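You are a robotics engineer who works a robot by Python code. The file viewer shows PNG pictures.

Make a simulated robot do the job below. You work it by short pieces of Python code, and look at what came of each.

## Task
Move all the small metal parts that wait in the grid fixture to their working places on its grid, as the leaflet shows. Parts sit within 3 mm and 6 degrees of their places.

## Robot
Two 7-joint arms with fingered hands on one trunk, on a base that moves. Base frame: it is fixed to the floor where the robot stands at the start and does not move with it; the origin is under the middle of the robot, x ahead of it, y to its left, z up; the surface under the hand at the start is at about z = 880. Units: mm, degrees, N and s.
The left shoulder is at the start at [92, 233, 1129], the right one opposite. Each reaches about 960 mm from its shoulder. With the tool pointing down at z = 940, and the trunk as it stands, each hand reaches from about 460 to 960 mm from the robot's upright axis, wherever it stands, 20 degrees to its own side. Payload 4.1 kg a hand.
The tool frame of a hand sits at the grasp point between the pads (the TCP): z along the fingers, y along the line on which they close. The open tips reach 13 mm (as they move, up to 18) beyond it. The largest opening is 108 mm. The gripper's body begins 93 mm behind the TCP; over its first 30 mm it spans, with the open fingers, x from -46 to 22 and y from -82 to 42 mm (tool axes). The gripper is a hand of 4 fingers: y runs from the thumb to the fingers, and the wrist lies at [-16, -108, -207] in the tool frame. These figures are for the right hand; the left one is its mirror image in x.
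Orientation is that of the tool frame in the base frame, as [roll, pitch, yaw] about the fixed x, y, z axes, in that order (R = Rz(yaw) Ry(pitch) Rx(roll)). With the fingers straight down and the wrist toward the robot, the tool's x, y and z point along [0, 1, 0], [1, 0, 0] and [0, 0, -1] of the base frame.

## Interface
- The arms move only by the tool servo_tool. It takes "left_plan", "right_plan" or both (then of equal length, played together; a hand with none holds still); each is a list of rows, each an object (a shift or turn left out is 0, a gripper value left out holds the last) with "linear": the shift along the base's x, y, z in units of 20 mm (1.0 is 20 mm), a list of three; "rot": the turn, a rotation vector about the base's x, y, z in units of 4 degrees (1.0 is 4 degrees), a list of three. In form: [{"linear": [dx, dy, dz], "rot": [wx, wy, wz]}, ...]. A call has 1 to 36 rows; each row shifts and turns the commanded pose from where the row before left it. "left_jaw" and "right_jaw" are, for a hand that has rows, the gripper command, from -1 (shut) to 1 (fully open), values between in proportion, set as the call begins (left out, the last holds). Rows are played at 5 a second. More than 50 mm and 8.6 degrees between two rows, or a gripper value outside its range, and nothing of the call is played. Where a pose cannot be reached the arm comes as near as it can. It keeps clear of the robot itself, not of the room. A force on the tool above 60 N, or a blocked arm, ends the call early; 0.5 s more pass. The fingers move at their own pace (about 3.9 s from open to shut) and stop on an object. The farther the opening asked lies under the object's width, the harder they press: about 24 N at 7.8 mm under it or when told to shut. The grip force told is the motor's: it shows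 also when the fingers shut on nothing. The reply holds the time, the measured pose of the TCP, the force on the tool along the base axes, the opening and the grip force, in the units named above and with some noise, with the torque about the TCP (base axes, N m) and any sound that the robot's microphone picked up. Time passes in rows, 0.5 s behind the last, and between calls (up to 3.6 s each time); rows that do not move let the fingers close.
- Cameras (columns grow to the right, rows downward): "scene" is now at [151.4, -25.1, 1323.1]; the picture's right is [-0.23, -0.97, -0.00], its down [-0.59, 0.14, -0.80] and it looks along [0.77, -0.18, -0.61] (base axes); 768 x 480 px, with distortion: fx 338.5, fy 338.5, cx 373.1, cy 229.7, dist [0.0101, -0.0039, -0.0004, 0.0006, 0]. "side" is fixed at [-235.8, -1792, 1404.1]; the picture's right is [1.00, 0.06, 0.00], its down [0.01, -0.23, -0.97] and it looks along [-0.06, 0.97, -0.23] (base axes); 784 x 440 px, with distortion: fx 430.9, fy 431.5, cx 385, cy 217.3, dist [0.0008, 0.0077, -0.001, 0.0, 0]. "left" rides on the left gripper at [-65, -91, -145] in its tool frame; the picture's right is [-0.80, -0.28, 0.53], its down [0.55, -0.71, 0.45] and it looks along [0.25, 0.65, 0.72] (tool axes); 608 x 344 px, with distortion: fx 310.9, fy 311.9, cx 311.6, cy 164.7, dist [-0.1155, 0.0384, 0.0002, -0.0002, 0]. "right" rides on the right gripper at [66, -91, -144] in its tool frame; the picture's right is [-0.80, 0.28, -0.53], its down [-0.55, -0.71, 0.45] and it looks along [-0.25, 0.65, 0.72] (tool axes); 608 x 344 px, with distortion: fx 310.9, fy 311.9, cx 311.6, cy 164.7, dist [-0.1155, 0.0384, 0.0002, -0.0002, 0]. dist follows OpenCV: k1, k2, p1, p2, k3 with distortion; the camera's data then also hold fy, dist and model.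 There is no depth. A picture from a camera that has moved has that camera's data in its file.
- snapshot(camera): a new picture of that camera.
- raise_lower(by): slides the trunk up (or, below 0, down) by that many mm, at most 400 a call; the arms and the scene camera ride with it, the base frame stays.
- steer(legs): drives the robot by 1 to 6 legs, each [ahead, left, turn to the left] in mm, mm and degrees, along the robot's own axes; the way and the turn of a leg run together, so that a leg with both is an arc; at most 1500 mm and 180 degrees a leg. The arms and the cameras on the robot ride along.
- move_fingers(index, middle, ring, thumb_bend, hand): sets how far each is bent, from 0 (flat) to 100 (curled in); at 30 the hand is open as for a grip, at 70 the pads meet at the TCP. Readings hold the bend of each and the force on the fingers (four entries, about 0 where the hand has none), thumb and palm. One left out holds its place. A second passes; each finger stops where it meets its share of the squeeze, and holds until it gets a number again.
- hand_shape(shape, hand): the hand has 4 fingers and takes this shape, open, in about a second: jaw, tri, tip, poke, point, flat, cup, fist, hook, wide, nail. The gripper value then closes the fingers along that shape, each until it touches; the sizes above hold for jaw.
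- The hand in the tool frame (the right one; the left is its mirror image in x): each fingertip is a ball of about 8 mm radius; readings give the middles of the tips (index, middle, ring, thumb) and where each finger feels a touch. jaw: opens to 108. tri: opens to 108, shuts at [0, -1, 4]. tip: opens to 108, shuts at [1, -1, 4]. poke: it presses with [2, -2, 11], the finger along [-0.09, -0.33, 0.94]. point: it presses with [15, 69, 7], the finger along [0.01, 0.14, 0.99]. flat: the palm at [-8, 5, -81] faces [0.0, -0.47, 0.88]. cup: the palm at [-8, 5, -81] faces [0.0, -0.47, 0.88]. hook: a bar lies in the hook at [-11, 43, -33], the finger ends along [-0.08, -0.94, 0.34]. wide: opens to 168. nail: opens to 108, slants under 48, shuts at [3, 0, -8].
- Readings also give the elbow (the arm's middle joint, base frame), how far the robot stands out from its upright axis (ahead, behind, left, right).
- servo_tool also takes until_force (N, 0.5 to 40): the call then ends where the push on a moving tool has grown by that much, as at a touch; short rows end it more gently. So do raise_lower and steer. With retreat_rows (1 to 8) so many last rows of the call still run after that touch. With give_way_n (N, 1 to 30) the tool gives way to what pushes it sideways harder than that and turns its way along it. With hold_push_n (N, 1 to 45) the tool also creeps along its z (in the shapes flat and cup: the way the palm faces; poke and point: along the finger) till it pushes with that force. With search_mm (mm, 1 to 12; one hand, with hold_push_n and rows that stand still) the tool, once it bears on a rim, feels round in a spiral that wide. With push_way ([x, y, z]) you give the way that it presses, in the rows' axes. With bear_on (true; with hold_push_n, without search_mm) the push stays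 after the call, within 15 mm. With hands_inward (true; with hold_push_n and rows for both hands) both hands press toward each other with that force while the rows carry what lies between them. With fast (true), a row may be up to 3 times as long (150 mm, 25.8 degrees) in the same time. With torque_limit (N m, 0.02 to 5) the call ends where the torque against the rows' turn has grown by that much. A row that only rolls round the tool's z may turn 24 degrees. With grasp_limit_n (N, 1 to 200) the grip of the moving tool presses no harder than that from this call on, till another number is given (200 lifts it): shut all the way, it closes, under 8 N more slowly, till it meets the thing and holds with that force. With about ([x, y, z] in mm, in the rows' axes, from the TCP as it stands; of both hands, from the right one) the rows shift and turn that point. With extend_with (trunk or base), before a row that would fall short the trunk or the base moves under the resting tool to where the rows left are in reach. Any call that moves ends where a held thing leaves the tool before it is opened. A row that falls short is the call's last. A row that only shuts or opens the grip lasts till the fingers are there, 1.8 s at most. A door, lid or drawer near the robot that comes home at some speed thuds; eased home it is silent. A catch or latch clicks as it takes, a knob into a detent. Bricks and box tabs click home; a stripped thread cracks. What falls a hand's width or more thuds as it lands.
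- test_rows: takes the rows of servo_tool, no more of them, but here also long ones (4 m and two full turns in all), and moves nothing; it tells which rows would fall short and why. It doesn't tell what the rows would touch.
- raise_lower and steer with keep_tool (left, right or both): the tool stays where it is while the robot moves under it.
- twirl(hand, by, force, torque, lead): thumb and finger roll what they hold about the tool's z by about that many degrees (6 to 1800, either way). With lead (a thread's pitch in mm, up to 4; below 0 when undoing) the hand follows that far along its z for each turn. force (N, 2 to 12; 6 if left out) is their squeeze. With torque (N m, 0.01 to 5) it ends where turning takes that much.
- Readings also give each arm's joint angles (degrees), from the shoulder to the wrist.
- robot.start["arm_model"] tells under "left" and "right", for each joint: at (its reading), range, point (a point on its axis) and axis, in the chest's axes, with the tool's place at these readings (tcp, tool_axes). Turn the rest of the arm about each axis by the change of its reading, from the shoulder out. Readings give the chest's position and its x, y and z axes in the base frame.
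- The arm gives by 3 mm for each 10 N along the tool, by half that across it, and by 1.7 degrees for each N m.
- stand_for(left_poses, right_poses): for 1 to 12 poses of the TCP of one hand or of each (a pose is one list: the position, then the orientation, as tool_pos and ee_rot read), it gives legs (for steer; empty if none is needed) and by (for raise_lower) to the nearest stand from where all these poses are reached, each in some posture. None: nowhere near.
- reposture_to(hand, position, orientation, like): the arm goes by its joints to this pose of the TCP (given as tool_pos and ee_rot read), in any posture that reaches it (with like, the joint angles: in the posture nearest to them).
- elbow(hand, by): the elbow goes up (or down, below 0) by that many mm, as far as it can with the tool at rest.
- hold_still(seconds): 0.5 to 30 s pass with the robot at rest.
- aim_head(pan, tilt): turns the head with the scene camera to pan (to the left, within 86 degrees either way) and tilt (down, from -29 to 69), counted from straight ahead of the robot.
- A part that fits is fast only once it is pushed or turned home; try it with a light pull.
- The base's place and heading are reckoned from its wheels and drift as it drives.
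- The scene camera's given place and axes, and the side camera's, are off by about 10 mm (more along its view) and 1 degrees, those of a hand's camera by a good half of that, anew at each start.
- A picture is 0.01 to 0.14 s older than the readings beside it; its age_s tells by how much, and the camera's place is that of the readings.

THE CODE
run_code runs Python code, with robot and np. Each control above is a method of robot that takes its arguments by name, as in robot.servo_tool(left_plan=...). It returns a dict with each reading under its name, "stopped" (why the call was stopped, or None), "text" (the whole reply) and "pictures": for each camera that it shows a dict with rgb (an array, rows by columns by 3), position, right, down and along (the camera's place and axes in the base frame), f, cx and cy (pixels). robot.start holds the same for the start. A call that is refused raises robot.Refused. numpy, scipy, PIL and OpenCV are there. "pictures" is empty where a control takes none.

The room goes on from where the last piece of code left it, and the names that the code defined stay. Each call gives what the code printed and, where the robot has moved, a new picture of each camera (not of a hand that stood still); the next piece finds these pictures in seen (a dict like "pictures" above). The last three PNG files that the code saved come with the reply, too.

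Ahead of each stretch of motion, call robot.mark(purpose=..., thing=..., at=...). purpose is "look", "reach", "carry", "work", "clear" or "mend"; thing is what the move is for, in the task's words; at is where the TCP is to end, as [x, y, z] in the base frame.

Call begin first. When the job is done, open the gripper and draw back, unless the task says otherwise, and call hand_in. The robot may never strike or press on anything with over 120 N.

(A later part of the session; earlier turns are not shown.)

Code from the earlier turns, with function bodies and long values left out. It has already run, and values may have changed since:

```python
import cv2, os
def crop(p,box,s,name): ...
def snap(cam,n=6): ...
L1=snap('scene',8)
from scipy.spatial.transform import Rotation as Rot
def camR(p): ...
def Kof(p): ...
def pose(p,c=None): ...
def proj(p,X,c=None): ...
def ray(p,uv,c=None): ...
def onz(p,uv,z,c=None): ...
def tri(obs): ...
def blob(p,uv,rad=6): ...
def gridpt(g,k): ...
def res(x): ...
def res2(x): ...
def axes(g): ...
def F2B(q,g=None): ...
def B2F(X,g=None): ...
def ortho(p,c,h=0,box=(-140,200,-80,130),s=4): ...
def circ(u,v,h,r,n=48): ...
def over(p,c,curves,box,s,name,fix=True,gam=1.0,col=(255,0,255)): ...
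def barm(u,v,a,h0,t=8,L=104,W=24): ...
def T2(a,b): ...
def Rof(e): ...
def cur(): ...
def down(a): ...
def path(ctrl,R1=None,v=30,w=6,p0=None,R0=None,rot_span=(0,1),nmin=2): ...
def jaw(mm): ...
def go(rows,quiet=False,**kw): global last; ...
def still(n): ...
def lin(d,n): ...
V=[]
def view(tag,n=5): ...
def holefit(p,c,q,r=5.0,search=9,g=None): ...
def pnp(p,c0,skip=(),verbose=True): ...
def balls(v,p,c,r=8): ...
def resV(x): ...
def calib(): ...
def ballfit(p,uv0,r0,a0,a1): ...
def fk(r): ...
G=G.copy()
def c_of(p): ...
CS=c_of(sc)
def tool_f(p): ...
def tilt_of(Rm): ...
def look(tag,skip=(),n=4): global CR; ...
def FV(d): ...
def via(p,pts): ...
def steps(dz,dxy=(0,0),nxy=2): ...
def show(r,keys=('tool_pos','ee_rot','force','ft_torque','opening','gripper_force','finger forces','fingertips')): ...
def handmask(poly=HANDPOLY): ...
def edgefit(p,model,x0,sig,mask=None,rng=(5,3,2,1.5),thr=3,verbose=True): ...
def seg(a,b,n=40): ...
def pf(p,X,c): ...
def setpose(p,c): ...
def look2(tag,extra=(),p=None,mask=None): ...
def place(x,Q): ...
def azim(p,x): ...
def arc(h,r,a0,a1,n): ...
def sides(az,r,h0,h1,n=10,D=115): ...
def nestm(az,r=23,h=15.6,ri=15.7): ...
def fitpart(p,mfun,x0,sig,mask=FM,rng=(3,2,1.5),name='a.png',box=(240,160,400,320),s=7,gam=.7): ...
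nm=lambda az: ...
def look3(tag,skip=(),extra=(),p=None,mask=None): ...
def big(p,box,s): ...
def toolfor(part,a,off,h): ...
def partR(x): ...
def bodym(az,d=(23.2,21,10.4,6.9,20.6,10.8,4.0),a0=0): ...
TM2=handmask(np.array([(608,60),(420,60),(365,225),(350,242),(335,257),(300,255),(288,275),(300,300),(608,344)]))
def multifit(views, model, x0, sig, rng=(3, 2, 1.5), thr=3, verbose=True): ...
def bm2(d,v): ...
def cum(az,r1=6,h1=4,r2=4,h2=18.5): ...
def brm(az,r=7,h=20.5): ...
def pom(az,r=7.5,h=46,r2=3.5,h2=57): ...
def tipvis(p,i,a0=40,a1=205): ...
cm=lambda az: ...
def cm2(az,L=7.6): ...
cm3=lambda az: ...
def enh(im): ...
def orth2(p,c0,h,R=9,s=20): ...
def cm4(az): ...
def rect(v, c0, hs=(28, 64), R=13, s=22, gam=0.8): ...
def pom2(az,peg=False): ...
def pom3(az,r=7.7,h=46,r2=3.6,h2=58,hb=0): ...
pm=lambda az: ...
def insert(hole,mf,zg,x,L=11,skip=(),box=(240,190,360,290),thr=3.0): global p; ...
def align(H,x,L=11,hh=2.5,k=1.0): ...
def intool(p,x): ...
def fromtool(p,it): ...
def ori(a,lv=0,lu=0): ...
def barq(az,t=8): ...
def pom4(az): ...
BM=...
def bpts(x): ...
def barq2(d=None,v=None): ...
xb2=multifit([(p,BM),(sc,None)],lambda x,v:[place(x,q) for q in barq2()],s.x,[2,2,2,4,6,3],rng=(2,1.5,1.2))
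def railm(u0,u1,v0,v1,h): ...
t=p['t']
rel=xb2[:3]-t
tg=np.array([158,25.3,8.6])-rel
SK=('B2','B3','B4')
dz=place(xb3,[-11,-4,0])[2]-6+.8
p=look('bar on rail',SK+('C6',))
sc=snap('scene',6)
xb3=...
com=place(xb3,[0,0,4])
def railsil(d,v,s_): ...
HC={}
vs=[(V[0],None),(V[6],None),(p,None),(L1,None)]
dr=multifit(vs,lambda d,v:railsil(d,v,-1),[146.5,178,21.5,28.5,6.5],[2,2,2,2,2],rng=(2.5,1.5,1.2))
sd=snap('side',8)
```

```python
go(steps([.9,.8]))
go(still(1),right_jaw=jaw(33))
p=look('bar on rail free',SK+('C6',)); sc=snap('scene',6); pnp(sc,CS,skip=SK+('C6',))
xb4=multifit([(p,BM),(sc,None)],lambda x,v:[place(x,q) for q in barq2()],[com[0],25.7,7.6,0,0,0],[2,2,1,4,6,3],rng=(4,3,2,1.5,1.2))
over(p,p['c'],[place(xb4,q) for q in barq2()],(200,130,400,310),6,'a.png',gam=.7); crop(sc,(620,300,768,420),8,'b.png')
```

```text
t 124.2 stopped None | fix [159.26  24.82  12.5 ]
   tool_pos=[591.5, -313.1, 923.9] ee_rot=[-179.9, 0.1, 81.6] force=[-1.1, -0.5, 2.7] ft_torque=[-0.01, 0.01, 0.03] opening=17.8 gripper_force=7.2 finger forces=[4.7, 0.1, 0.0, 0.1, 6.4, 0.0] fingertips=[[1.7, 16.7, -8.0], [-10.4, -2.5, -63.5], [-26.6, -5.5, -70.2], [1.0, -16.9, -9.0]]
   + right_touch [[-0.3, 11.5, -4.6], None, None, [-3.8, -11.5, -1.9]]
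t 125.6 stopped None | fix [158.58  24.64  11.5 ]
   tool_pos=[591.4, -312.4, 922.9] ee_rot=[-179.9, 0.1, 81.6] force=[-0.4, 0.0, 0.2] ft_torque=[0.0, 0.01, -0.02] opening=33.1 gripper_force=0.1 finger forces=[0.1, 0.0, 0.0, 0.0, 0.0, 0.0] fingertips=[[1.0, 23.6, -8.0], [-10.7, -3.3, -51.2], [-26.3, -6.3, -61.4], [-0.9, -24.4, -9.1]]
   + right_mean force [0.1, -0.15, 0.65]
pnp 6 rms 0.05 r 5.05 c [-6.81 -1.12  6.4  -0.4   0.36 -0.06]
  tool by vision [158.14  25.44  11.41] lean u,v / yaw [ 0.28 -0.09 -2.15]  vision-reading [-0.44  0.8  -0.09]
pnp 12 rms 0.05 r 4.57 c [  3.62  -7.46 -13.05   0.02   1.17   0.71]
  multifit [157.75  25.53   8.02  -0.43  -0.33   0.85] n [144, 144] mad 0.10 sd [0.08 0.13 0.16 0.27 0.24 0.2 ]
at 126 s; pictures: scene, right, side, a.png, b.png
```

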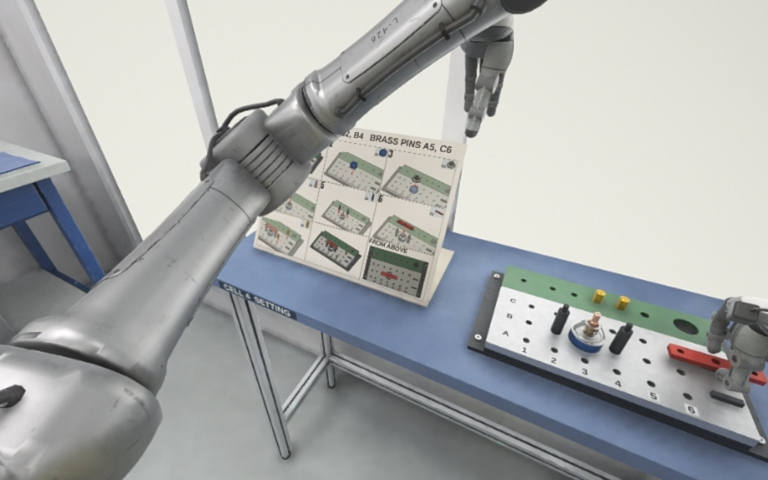

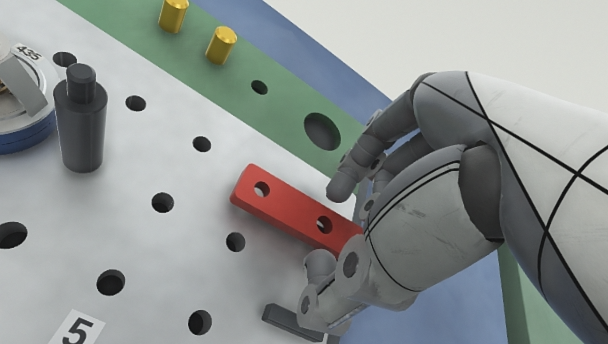

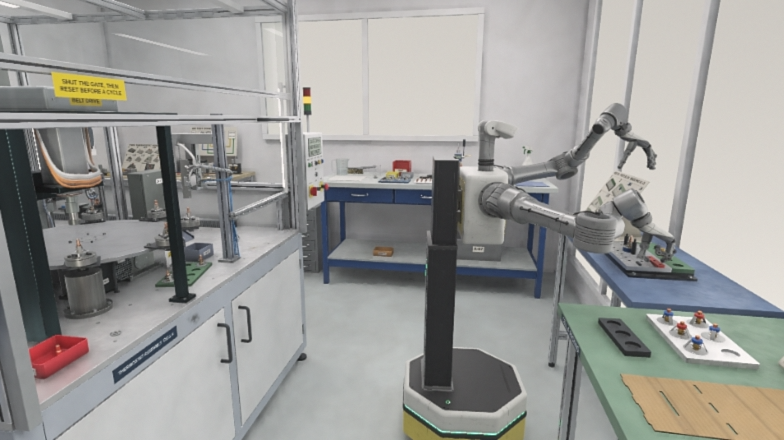

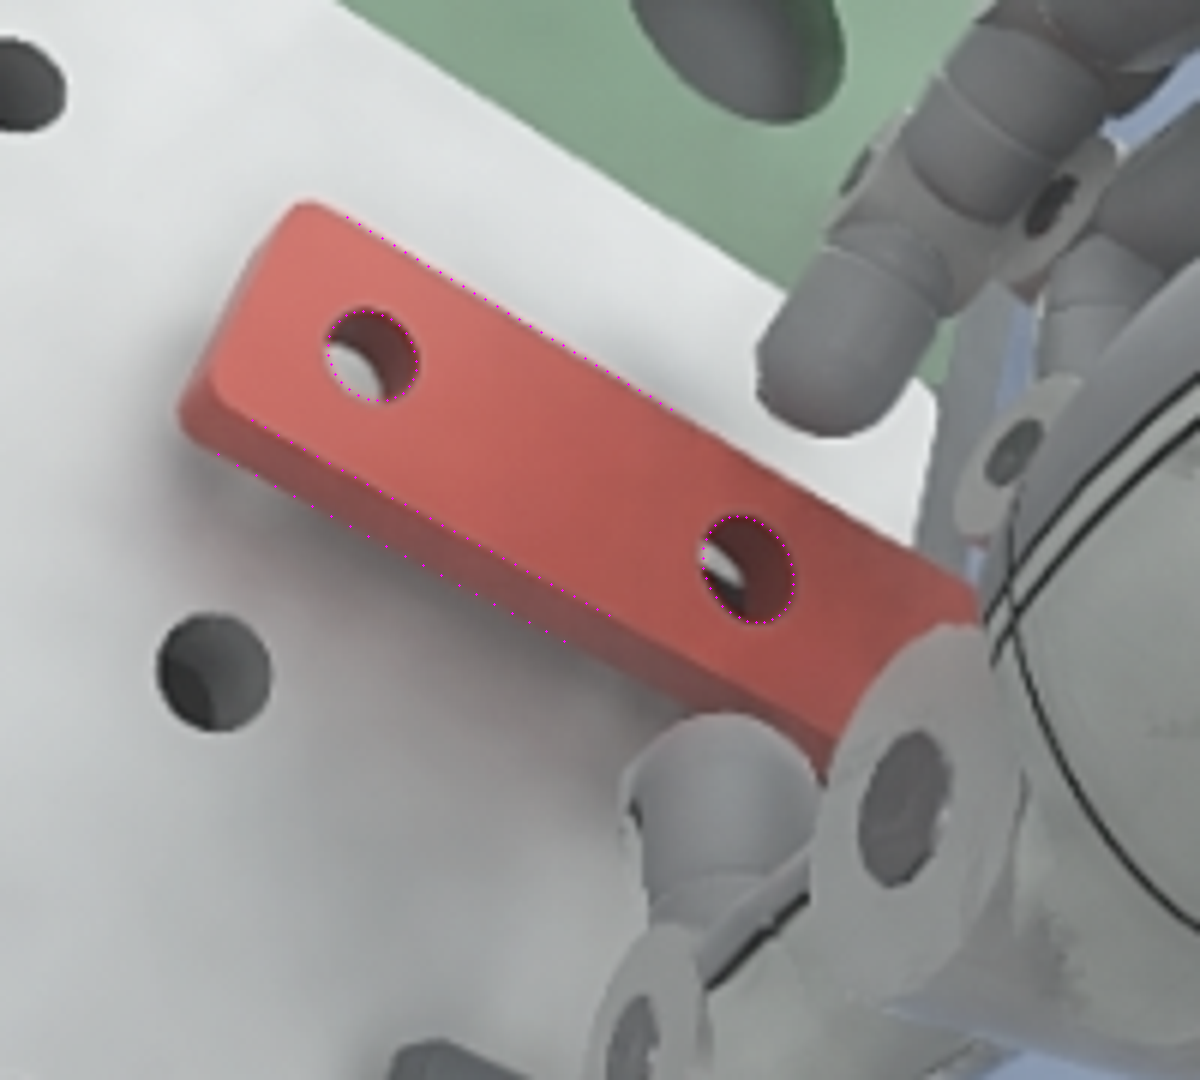

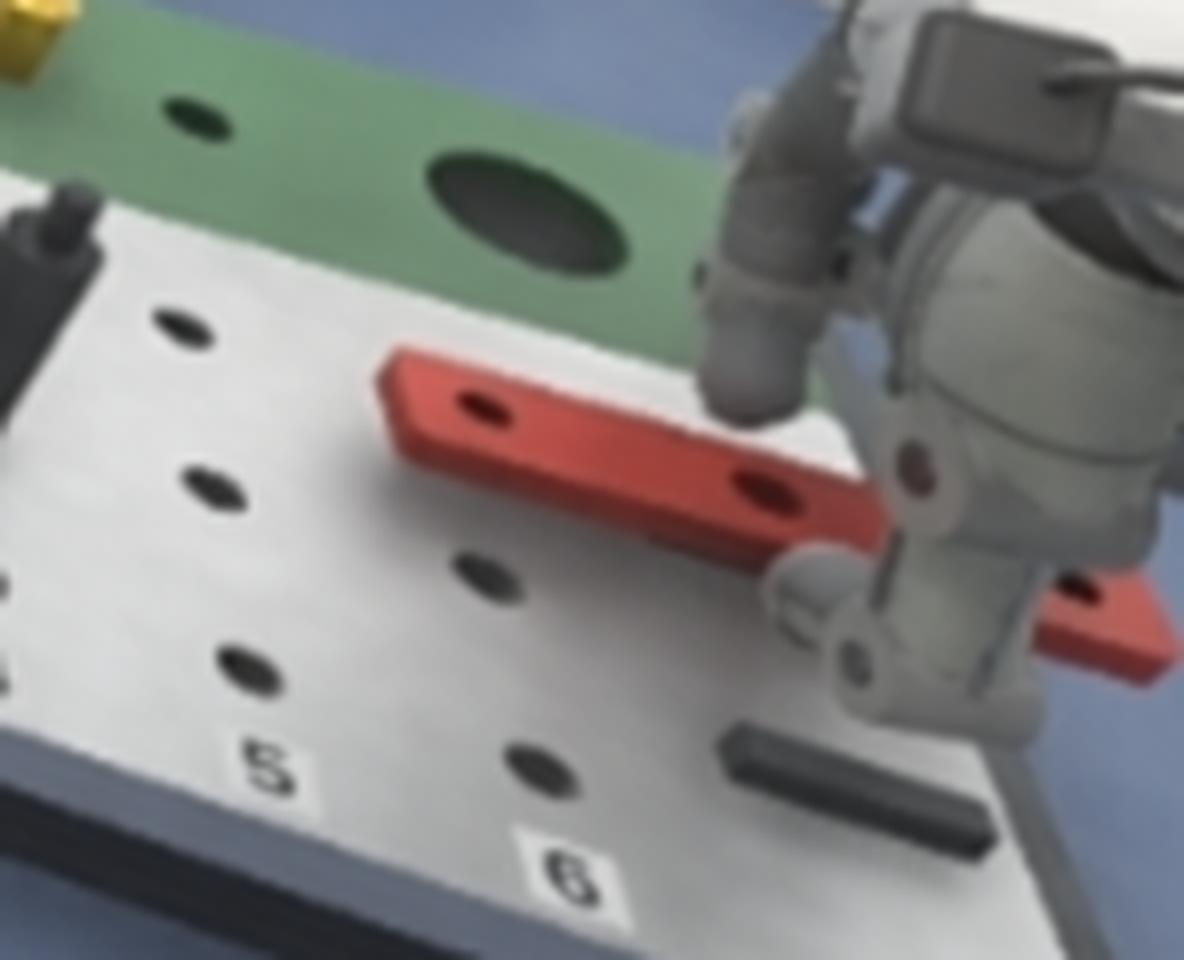

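```python
robot.mark(purpose='reach',thing='the red bar on its rail',at=F2B([157,27.5,16]).tolist())
SKb=SK+('C6',)
tg=toolfor(xb4[:2],.85,[-.7,-1.7],16)
go(path(via(p,[[158,25.5,28],tg+[0,0,26]]),ori(.85,2.3),v=14))
last=robot.hand_shape(shape='tri',hand='right')
p=look('tri open over rail',SKb)
go(path(via(p,[tg+[0,0,13]]),ori(.85,2.3),nmin=11),right_jaw=jaw(32))
p=look('tri over rail',SKb)
go(path(via(p,[tg+[0,0,6],tg]),ori(.85,2.3),v=5))
p=look('tri at rail',SKb); print(tg)
xb5=fitpart(p,barq,xb4,[2,2,.1,.2,.2,3],TM2,name='a.png',box=(200,150,400,310),s=6)
```

```text
t 126.7 stopped None | fix [158.29  25.41  42.  ]
   tool_pos=[592.2, -312.2, 953.4] ee_rot=[177.4, -0.1, 84.2] force=[-0.1, 0.0, -0.6] ft_torque=[0.02, 0.0, 0.0] opening=33.1 gripper_force=0.1 finger forces=[0.1, 0.0, 0.0, 0.0, 0.1, 0.0] fingertips=[[1.0, 23.6, -8.0], [-10.1, -3.6, -50.4], [-27.0, -7.3, -59.8], [-0.9, -24.4, -9.1]]
pnp 9 rms 0.05 r 5.04 c [-5.59 -1.23  6.95 -0.31  0.27  0.09]
  tool by vision [157.66  26.7   42.  ] lean u,v / yaw [0.14 2.47 0.49]  vision-reading [-0.91  1.05 -0.5 ]
t 132.0 stopped None | fix [157.98  27.29  29.9 ]
   tool_pos=[594.1, -312.1, 941.3] ee_rot=[177.5, 0.0, 84.7] force=[0.0, 0.2, 0.3] ft_torque=[0.0, -0.02, 0.03] opening=32.7 gripper_force=0.1 finger forces=[0.0, 0.0, 0.1, 0.1, 0.1, 0.0] fingertips=[[9.1, 23.1, 4.0], [-9.2, 23.6, 3.9], [-27.2, -7.7, -59.7], [-1.7, -24.8, 3.2]]
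pnp 8 rms 0.04 r 5.04 c [-5.26 -1.01  7.74 -0.31  0.22  0.05]
  tool by vision [155.92  27.    29.54] lean u,v / yaw [0.08 2.43 0.99]  vision-reading [-2.06 -0.29 -0.36]
t 133.2 stopped None | fix [158.69  27.27  15.  ]
   tool_pos=[594.0, -312.8, 926.4] ee_rot=[177.5, 0.0, 84.7] force=[-0.2, -0.1, 0.2] ft_torque=[0.01, 0.02, 0.01] opening=32.7 gripper_force=0.1 finger forces=[0.0, 0.0, 0.0, 0.0, 0.0, 0.1] fingertips=[[9.1, 23.1, 4.0], [-9.2, 23.6, 3.9], [-27.2, -7.7, -59.7], [-1.7, -24.8, 3.2]]
pnp 6 rms 0.04 r 5.06 c [-5.05  0.49  5.99 -0.34  0.38  0.04]
  tool by vision [157.74  27.14  16.16] lean u,v / yaw [0.1  2.43 0.96]  vision-reading [-0.95 -0.13  1.16]
[157.03  27.22  16.  ]
  edgefit [157.65  25.44   8.04  -0.33  -0.39   0.86] n 143 mad 0.10 sd [0.07 0.08 0.09 0.21 0.19 0.16]
  in tool [ 0.14 -2.04  8.04]
at 133 s; pictures: scene, right, side, a.png
```

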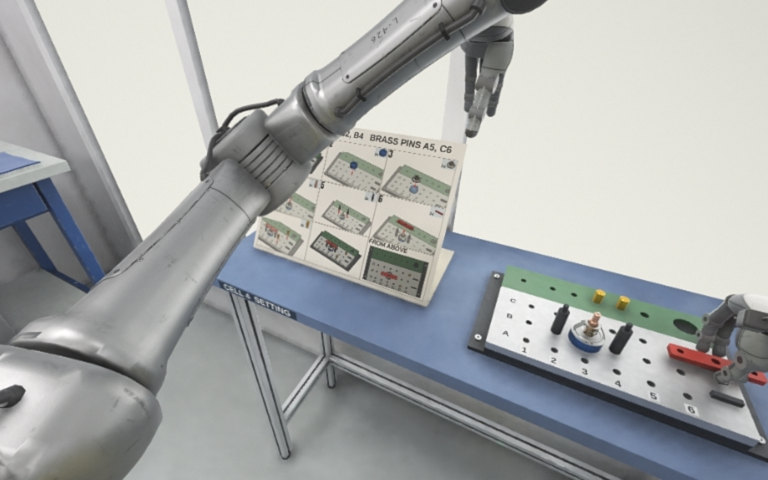

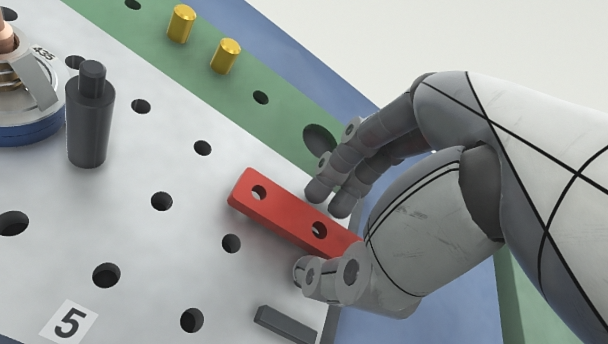

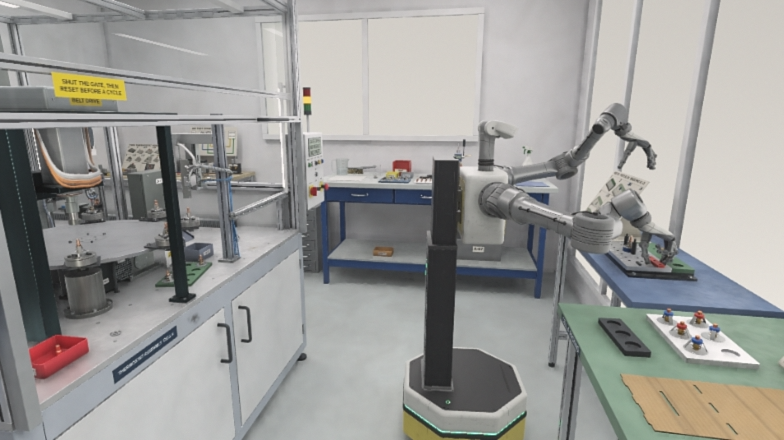

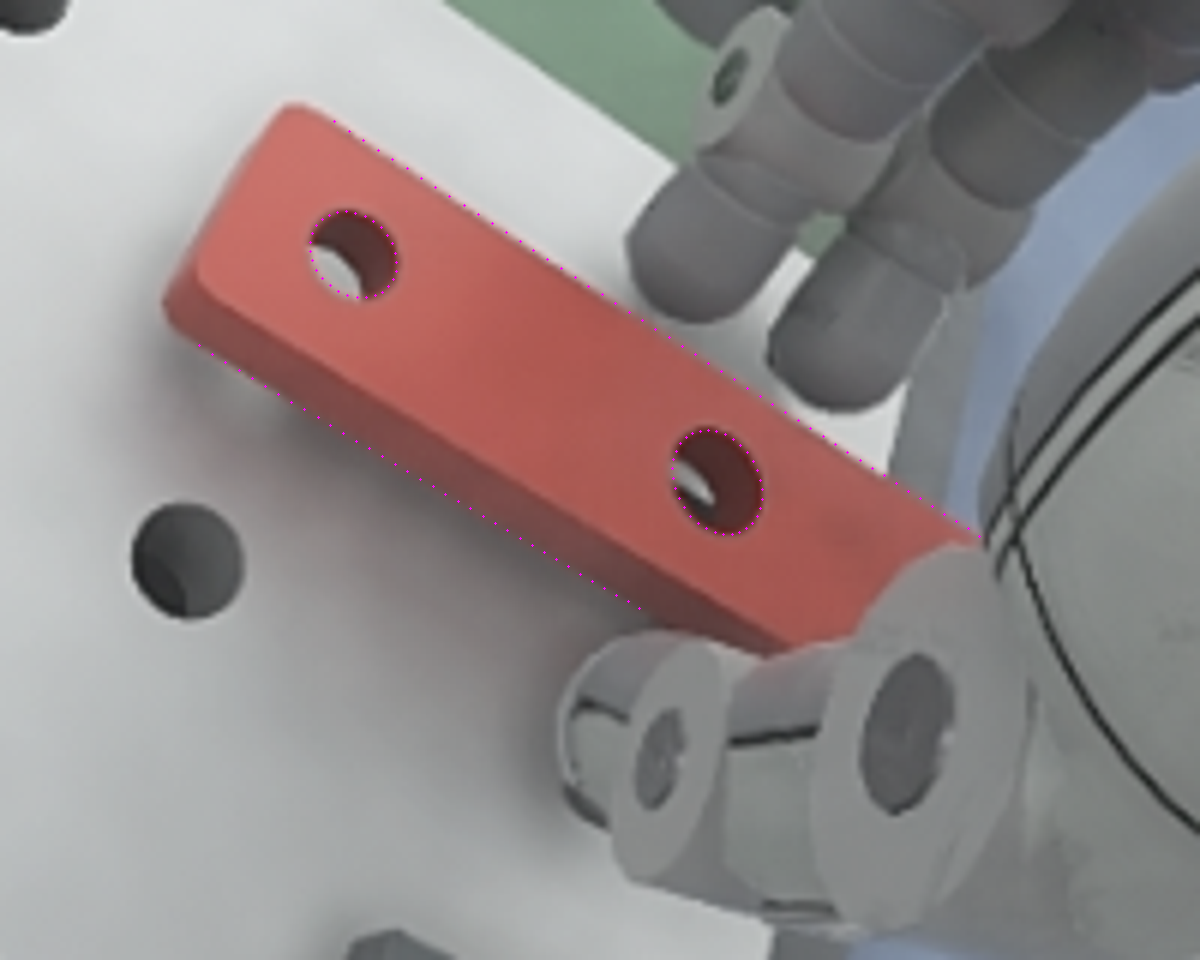

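```python
go(still(4),right_jaw=-1,grasp_limit_n=8)
p=look('bar grip 3',SKb)
BM=handmask(np.array([(608,60),(420,60),(330,130),(298,195),(298,210),(325,220),(335,230),(350,234),(340,243),(303,243),(291,255),(295,275),(320,300),(608,344)]))
xb6=fitpart(p,barq,xb5,[2,2,.5,2,5,3],BM,rng=(4,3,2,1.5),name='b.png',box=(200,150,400,310),s=6)
assert abs(xb6[4])<5 and min(last['right_finger forces'][:2])>1.5
robot.mark(purpose='carry',thing='the red bar to the posts',at=F2B([0,2,54]).tolist())
relb=xb6[:3]-p['t']
go(steps([2,4,5,4]))
p=look('bar lifted 3',SKb); sc=snap('scene',6); pnp(sc,CS,skip=SKb)
xb7=multifit([(p,BM),(sc,None)],lambda x,v:[place(x,q) for q in barq2()],np.r_[p['t']+relb,xb6[3:]],[2,2,1,4,6,3],rng=(3,2,1.5,1.2))
print((xb7[:3]-p['t'])@p['Rm'])
over(p,p['c'],[place(xb7,q) for q in barq2()],(200,150,400,310),6,'a.png',gam=.7);
```

```text
t 135.3 stopped None | fix [158.68  27.37  15.  ]
   tool_pos=[594.1, -312.8, 926.4] ee_rot=[177.5, 0.0, 84.7] force=[1.3, -0.3, 0.4] ft_torque=[0.0, -0.01, -0.01] opening=19.2 gripper_force=7.6 finger forces=[4.2, 3.1, 0.0, 0.1, 7.3, 0.1] fingertips=[[9.9, 14.9, 4.3], [-9.6, 14.8, 4.4], [-27.2, -5.7, -69.8], [-0.9, -19.0, 3.0]]
   + right_mean force [-0.16, -0.01, 0.13]
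   + right_touch [[9.1, 8.5, 4.5], [-9.0, 10.2, 4.4], None, [-0.3, -12.5, 2.9]]
pnp 6 rms 0.04 r 5.06 c [-5.44  0.28  6.6  -0.35  0.39 -0.  ]
  tool by vision [157.52  27.6   15.67] lean u,v / yaw [0.13 2.43 0.97]  vision-reading [-1.16  0.23  0.67]
  edgefit [157.31  26.12   8.25  -0.44  -1.72   2.3 ] n 115 mad 0.11 sd [0.15 0.21 0.24 0.49 0.62 0.32]
  in tool [ 0.26 -1.79  7.35]
t 136.6 stopped None | fix [158.14  26.8   31.5 ]
   tool_pos=[593.6, -312.2, 942.9] ee_rot=[177.5, 0.0, 84.7] force=[-0.6, -0.2, -0.1] ft_torque=[0.02, 0.03, -0.01] opening=19.2 gripper_force=7.6 finger forces=[4.2, 3.1, 0.0, 0.0, 7.3, 0.0] fingertips=[[9.9, 14.9, 4.3], [-9.6, 14.8, 4.4], [-26.9, -5.1, -71.6], [-0.9, -19.0, 3.0]]
   + right_touch [[8.9, 8.8, 4.5], [-8.2, 10.0, 4.2], None, [0.1, -12.9, 2.6]]
pnp 8 rms 0.04 r 5.05 c [-5.36 -0.31  6.22 -0.29  0.3   0.05]
  tool by vision [157.27  27.38  30.53] lean u,v / yaw [0.07 2.46 0.98]  vision-reading [-0.87  0.57 -0.97]
pnp 13 rms 0.05 r 4.59 c [  3.44  -7.34 -12.97   0.02   1.18   0.69]
  multifit [156.94  25.9   23.08  -0.09  -1.09   2.53] n [137, 143] mad 0.11 sd [0.08 0.14 0.16 0.28 0.25 0.21]
[ 0.36 -1.79  7.38]
at 137 s; pictures: scene, right, side, b.png, a.png
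```

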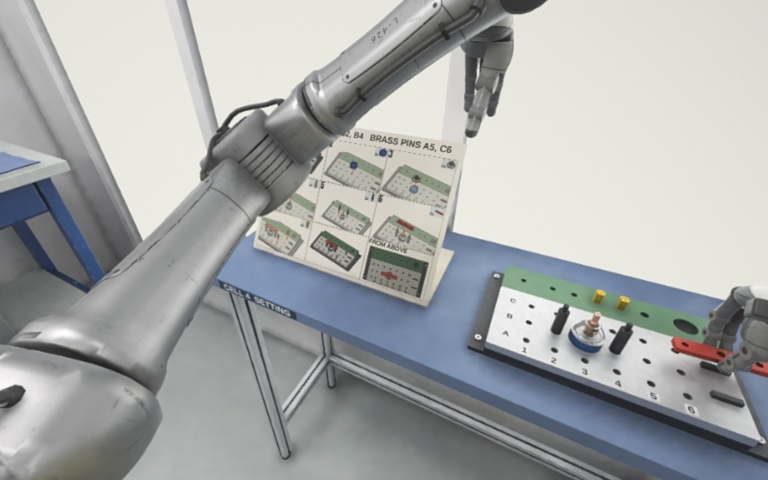

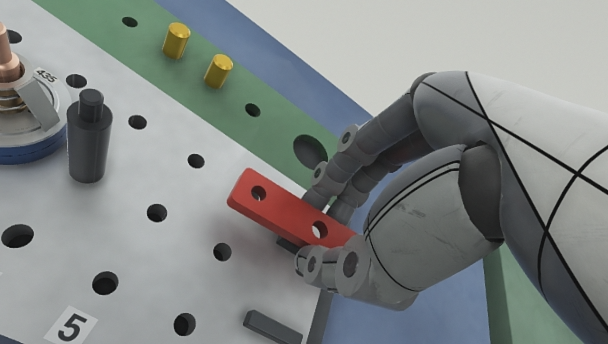

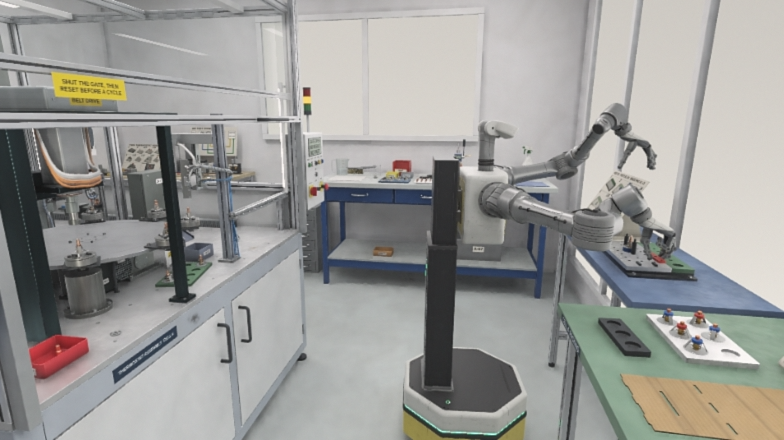

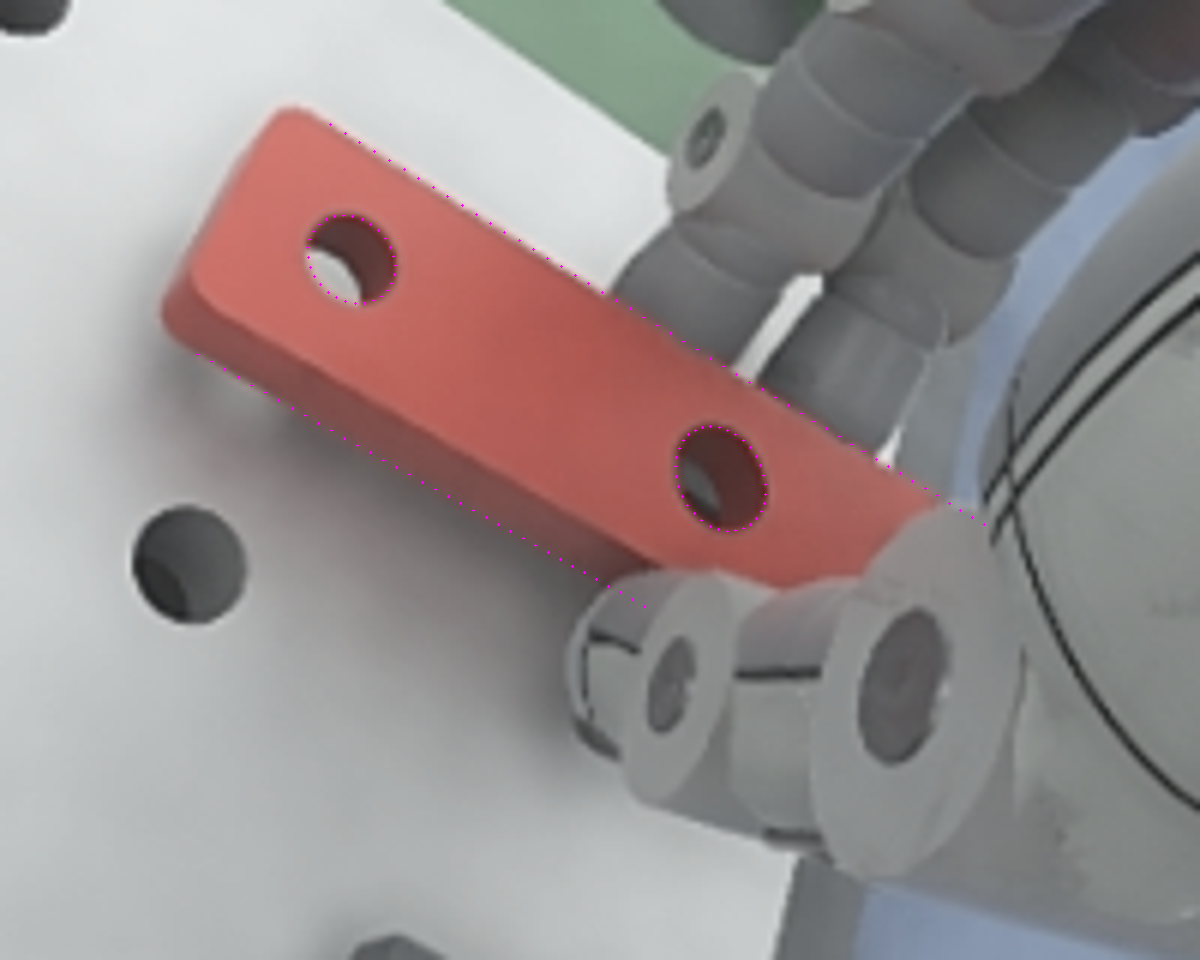

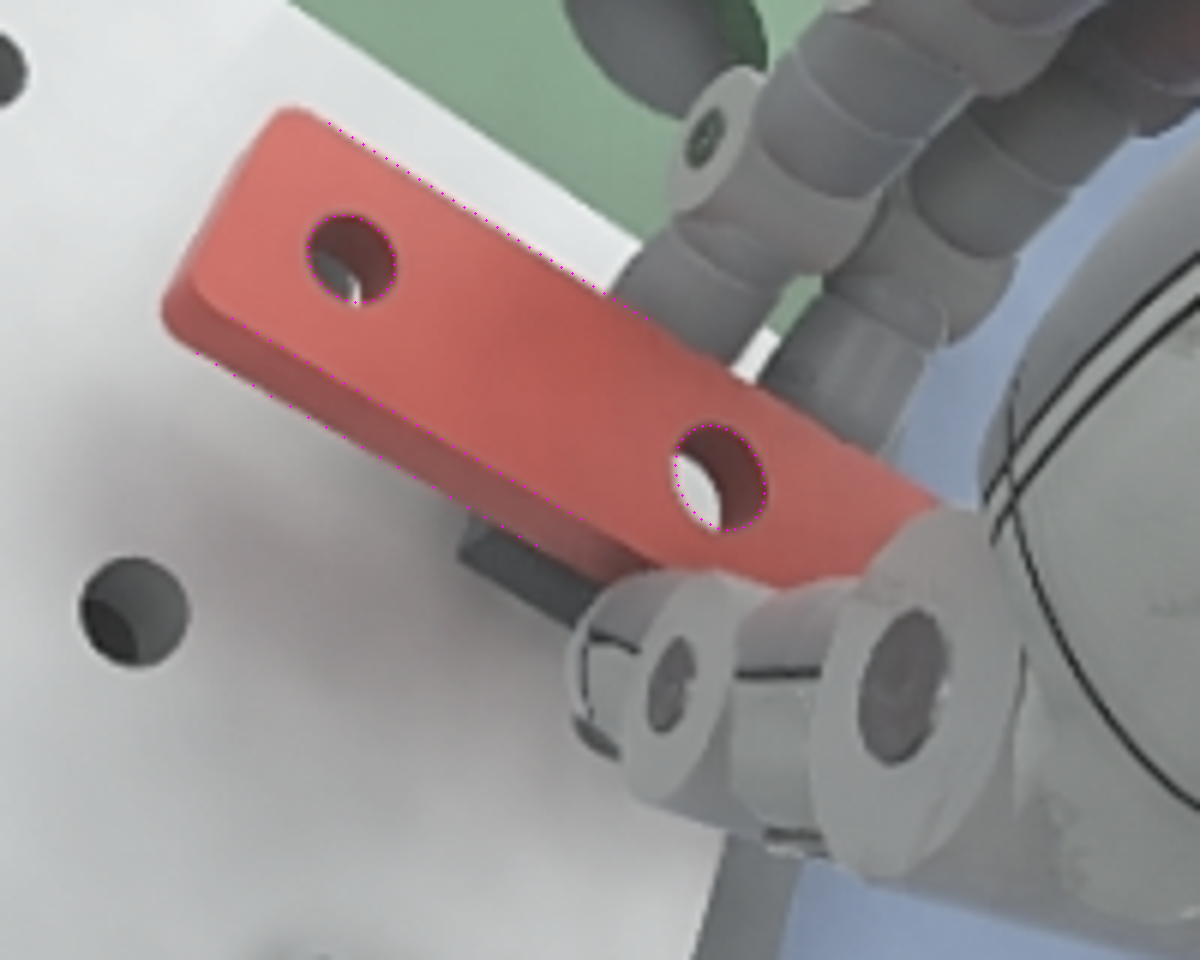

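```python
def Rbase(Rf): 
    eu,ev=axes(G); A=np.array([eu,ev,[0,0,1]]).T; return Rot.from_matrix(A@Rf@A.T)
def bar_in(p,x): return (x[:3]-p['t'])@p['Rm'], p['Rm'].T@partR(x)
def bar_from(p,it):
    Rm=p['Rm']@it[1]; return np.r_[p['t']+p['Rm']@it[0],np.degrees(Rm[0,2]),np.degrees(Rm[1,2]),np.degrees(np.arctan2(Rm[1,0],Rm[0,0]))]
BT=np.array([-.15,.05,0,0,0,-.1])
it=bar_in(p,xb7); dR=partR(BT)@partR(xb7).T
tg=np.array([BT[0],BT[1],65])-dR@(xb7[:3]-p['t'])
go(path(via(p,[[157,27,62],[125,20,89],tg+[0,0,17],tg]),Rbase(dR)*cur()[1],v=30))
p=look('bar over posts',SK); sc=snap('scene',8); pnp(sc,CS,skip=SK)
def barq3(v):
    t=8
    if v is p: return barq2()
    return [arc(t,4.1,0,6.28,30)+[-40,0,0],seg([-47,11,t],[-25,11,t],20),seg([-47,-11,t],[-20,-11,t],20),seg([-47,-11,0],[-20,-11,0],20)]
xb8=multifit([(p,BM),(sc,None)],lambda x,v:[place(x,q) for q in barq3(v)],bar_from(p,it),[1,1,.3,1,2,2],rng=(3,2,1.5,1.2))
print(bar_from(p,it))
over(p,p['c'],[place(xb8,q) for q in barq2()],(200,150,400,310),6,'a.png',gam=.7)
over(sc,sc['c'],[place(xb8,q) for q in barq3(sc)],(535,275,665,375),9,'b.png',gam=.7);
```

```text
t 139.2 stopped None | fix [ 0.29  1.24 73.3 ]
   tool_pos=[585.6, -152.5, 984.7] ee_rot=[178.7, -0.2, 82.1] force=[-0.1, 0.0, -0.5] ft_torque=[0.03, -0.01, -0.01] opening=17.5 gripper_force=7.9 finger forces=[3.9, 3.5, 0.0, 0.0, 7.4, 0.0] fingertips=[[9.8, 14.9, 5.7], [-9.6, 14.8, 4.4], [-26.9, -5.1, -71.6], [-0.9, -19.0, 3.0]]
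   + right_touch [[9.5, 9.1, 5.7], [-8.7, 10.2, 3.5], None, [-0.2, -12.6, 3.2]]
pnp 9 rms 0.05 r 4.99 c [-5.   -0.02  6.2  -0.42  0.48 -0.06]
  tool by vision [-0.48  0.77 73.77] lean u,v / yaw [ 0.03  1.32 -1.56]  vision-reading [-0.77 -0.47  0.47]
pnp 14 rms 0.04 r 4.56 c [  3.49  -6.68 -12.17   0.06   1.21   0.68]
  multifit [-0.96 -0.9  66.1  -2.11  0.98  0.74] n [138, 90] mad 0.18 sd [0.08 0.13 0.18 0.31 0.25 0.22]
[-0.88 -0.84 66.35  0.01  0.05 -0.01]
at 139 s; pictures: scene, right, side, a.png, b.png
```

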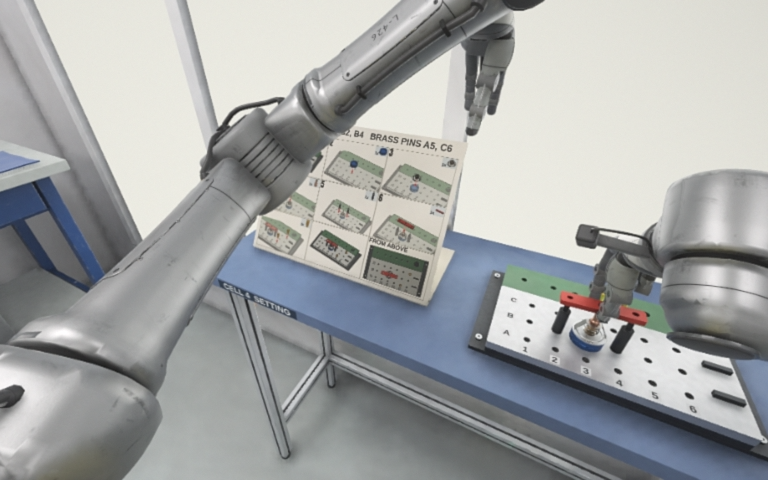

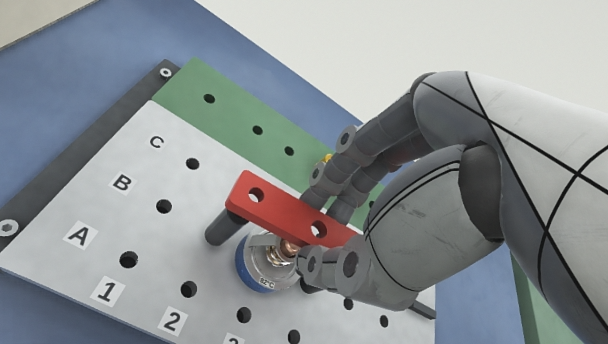

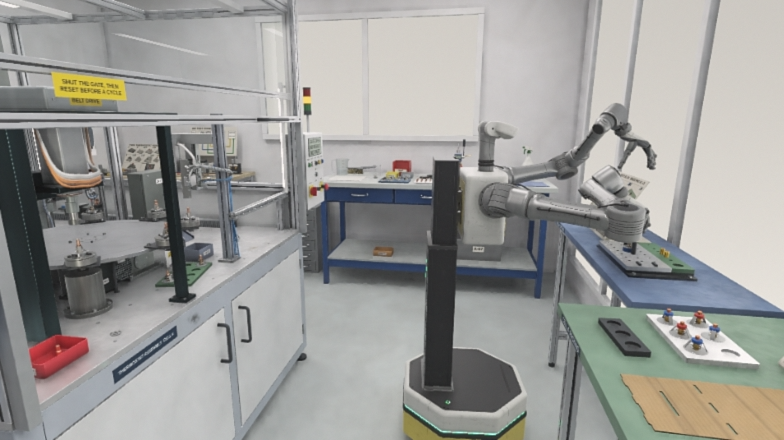

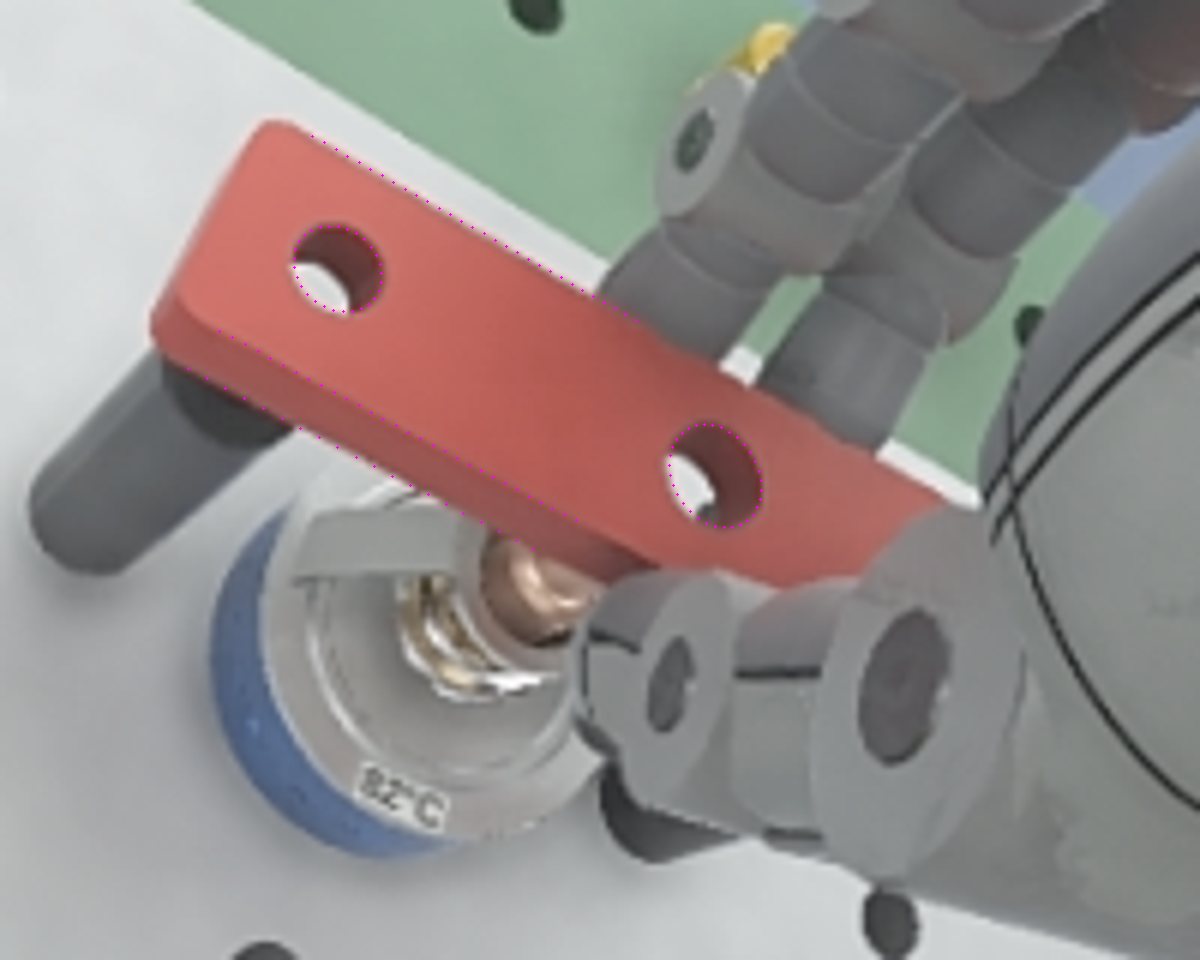

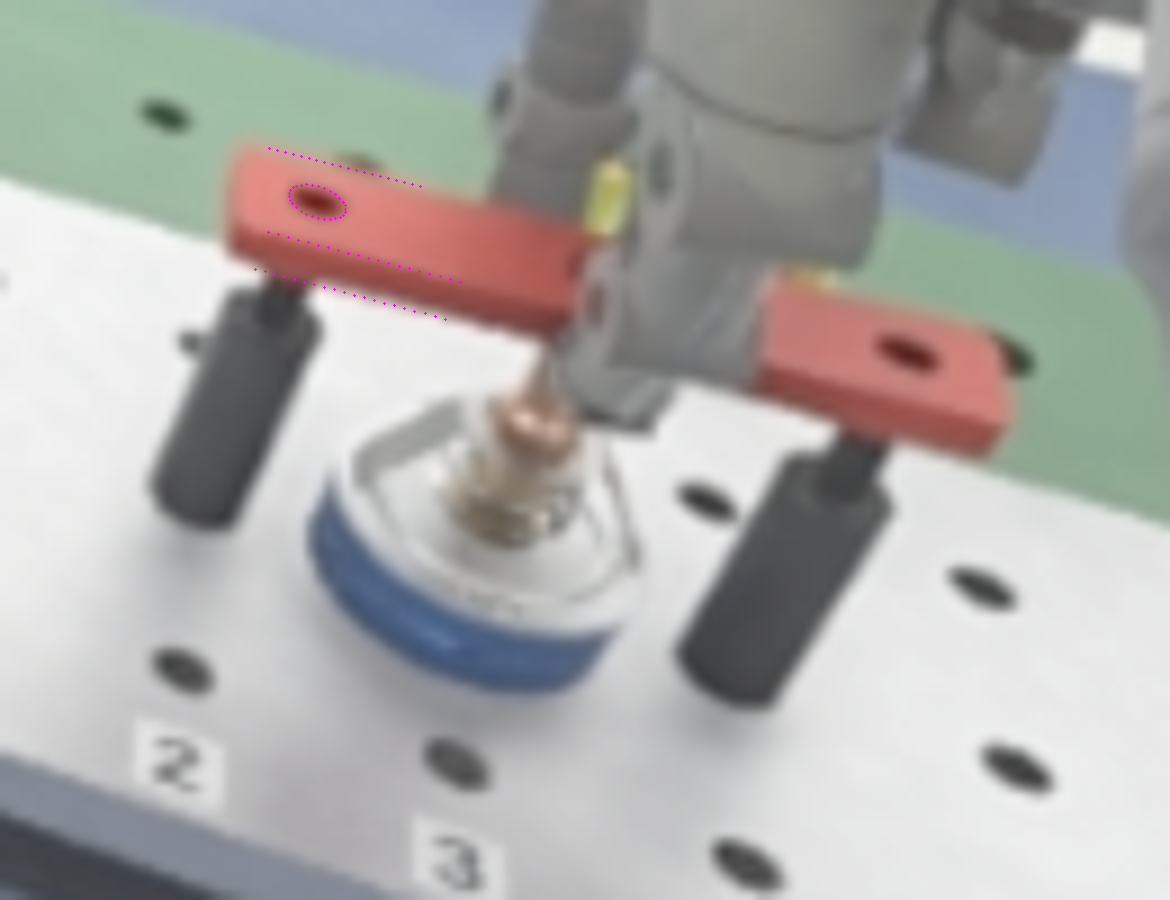

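```python
def barq3(v):
    t=8
    if v is p: return barq2()
    return [arc(t,3.8,0,6.28,30)+[-40,0,0],arc(t,3.8,0,6.28,30)+[40,0,0],seg([-47,11,t],[-25,11,t],14),seg([-47,-11,t],[-20,-11,t],14),seg([-32,-11,0],[-15,-11,0],10),seg([28,-11,t],[46,-11,t],14),seg([30,11,t],[44,11,t],10)]
def fitbar(x0,rng=(3,2,1.5,1.2)):
    x=multifit([(p,BM),(sc,None)],lambda x,v:[place(x,q) for q in barq3(v)],x0,[1,1,.3,2,2,2],rng=rng)
    print('holes',place(x,np.array([[-40,0,0],[0,0,0],[40,0,0]])).ravel()); return x
xb8=fitbar(xb8)
it=bar_in(p,xb8)
def baralign(x,h,w=(.3,.4,.3)):
    rv=np.degrees(Rbase(partR(BT)@partR(x).T).as_rotvec()); d=np.r_[BT[:2],h]-x[:3]
    return [{'linear':(FV(d)*k/20).tolist(),'rot':(rv*k/4).tolist()} for k in w],FV(x[:3]-p['t']).tolist()
rows,ab=baralign(xb8,60.3); go(rows,about=ab)
p=look('bar near posts',SK); sc=snap('scene',8); pnp(sc,CS,skip=SK)
print(bar_from(p,it)); xb9=fitbar(bar_from(p,it))
over(p,p['c'],[place(xb9,q) for q in barq2()],(200,150,400,310),6,'a.png',gam=.7)
over(sc,sc['c'],[place(xb9,q) for q in barq3(sc)],(535,275,665,375),9,'b.png',gam=.7);
```

```text
multifit [-0.98 -0.82 65.92 -1.79  0.99  0.88] n [138, 121] mad 0.10 sd [0.07 0.12 0.13 0.2  0.25 0.18]
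holes [-40.95  -1.44  64.68  -0.98  -0.82  65.92  39.    -0.2   67.15]
t 140.2 stopped None | fix [ 2.78  1.52 67.5 ]
   tool_pos=[585.6, -155.0, 978.9] ee_rot=[177.9, -1.9, 81.2] force=[-1.0, 0.4, -0.1] ft_torque=[-0.02, -0.01, 0.01] opening=17.5 gripper_force=7.6 finger forces=[3.9, 3.4, 0.0, 0.0, 7.4, 0.0] fingertips=[[9.8, 14.9, 5.7], [-9.6, 14.8, 4.4], [-26.9, -5.1, -71.6], [-0.9, -19.0, 3.0]]
   + right_touch [[9.7, 9.2, 5.1], [-9.0, 10.5, 4.4], None, [0.2, -13.0, 3.0]]
pnp 9 rms 0.06 r 4.98 c [-5.82 -0.6   5.86 -0.25  0.51  0.05]
  tool by vision [ 1.7   2.11 67.91] lean u,v / yaw [-1.59  2.11 -2.64]  vision-reading [-1.08  0.59  0.41]
pnp 14 rms 0.05 r 4.57 c [  4.13  -6.6  -12.85   0.07   1.15   0.69]
[ 0.95  0.64 60.05 -0.12  0.24 -0.15]
  multifit [ 0.99  0.63 60.12 -0.09  0.19 -0.09] n [139, 121] mad 0.10 sd [0.07 0.12 0.13 0.21 0.25 0.19]
holes [-39.01   0.69  60.06   0.99   0.63  60.12  40.99   0.57  60.19]
at 140 s; pictures: scene, right, side, a.png, b.png
```

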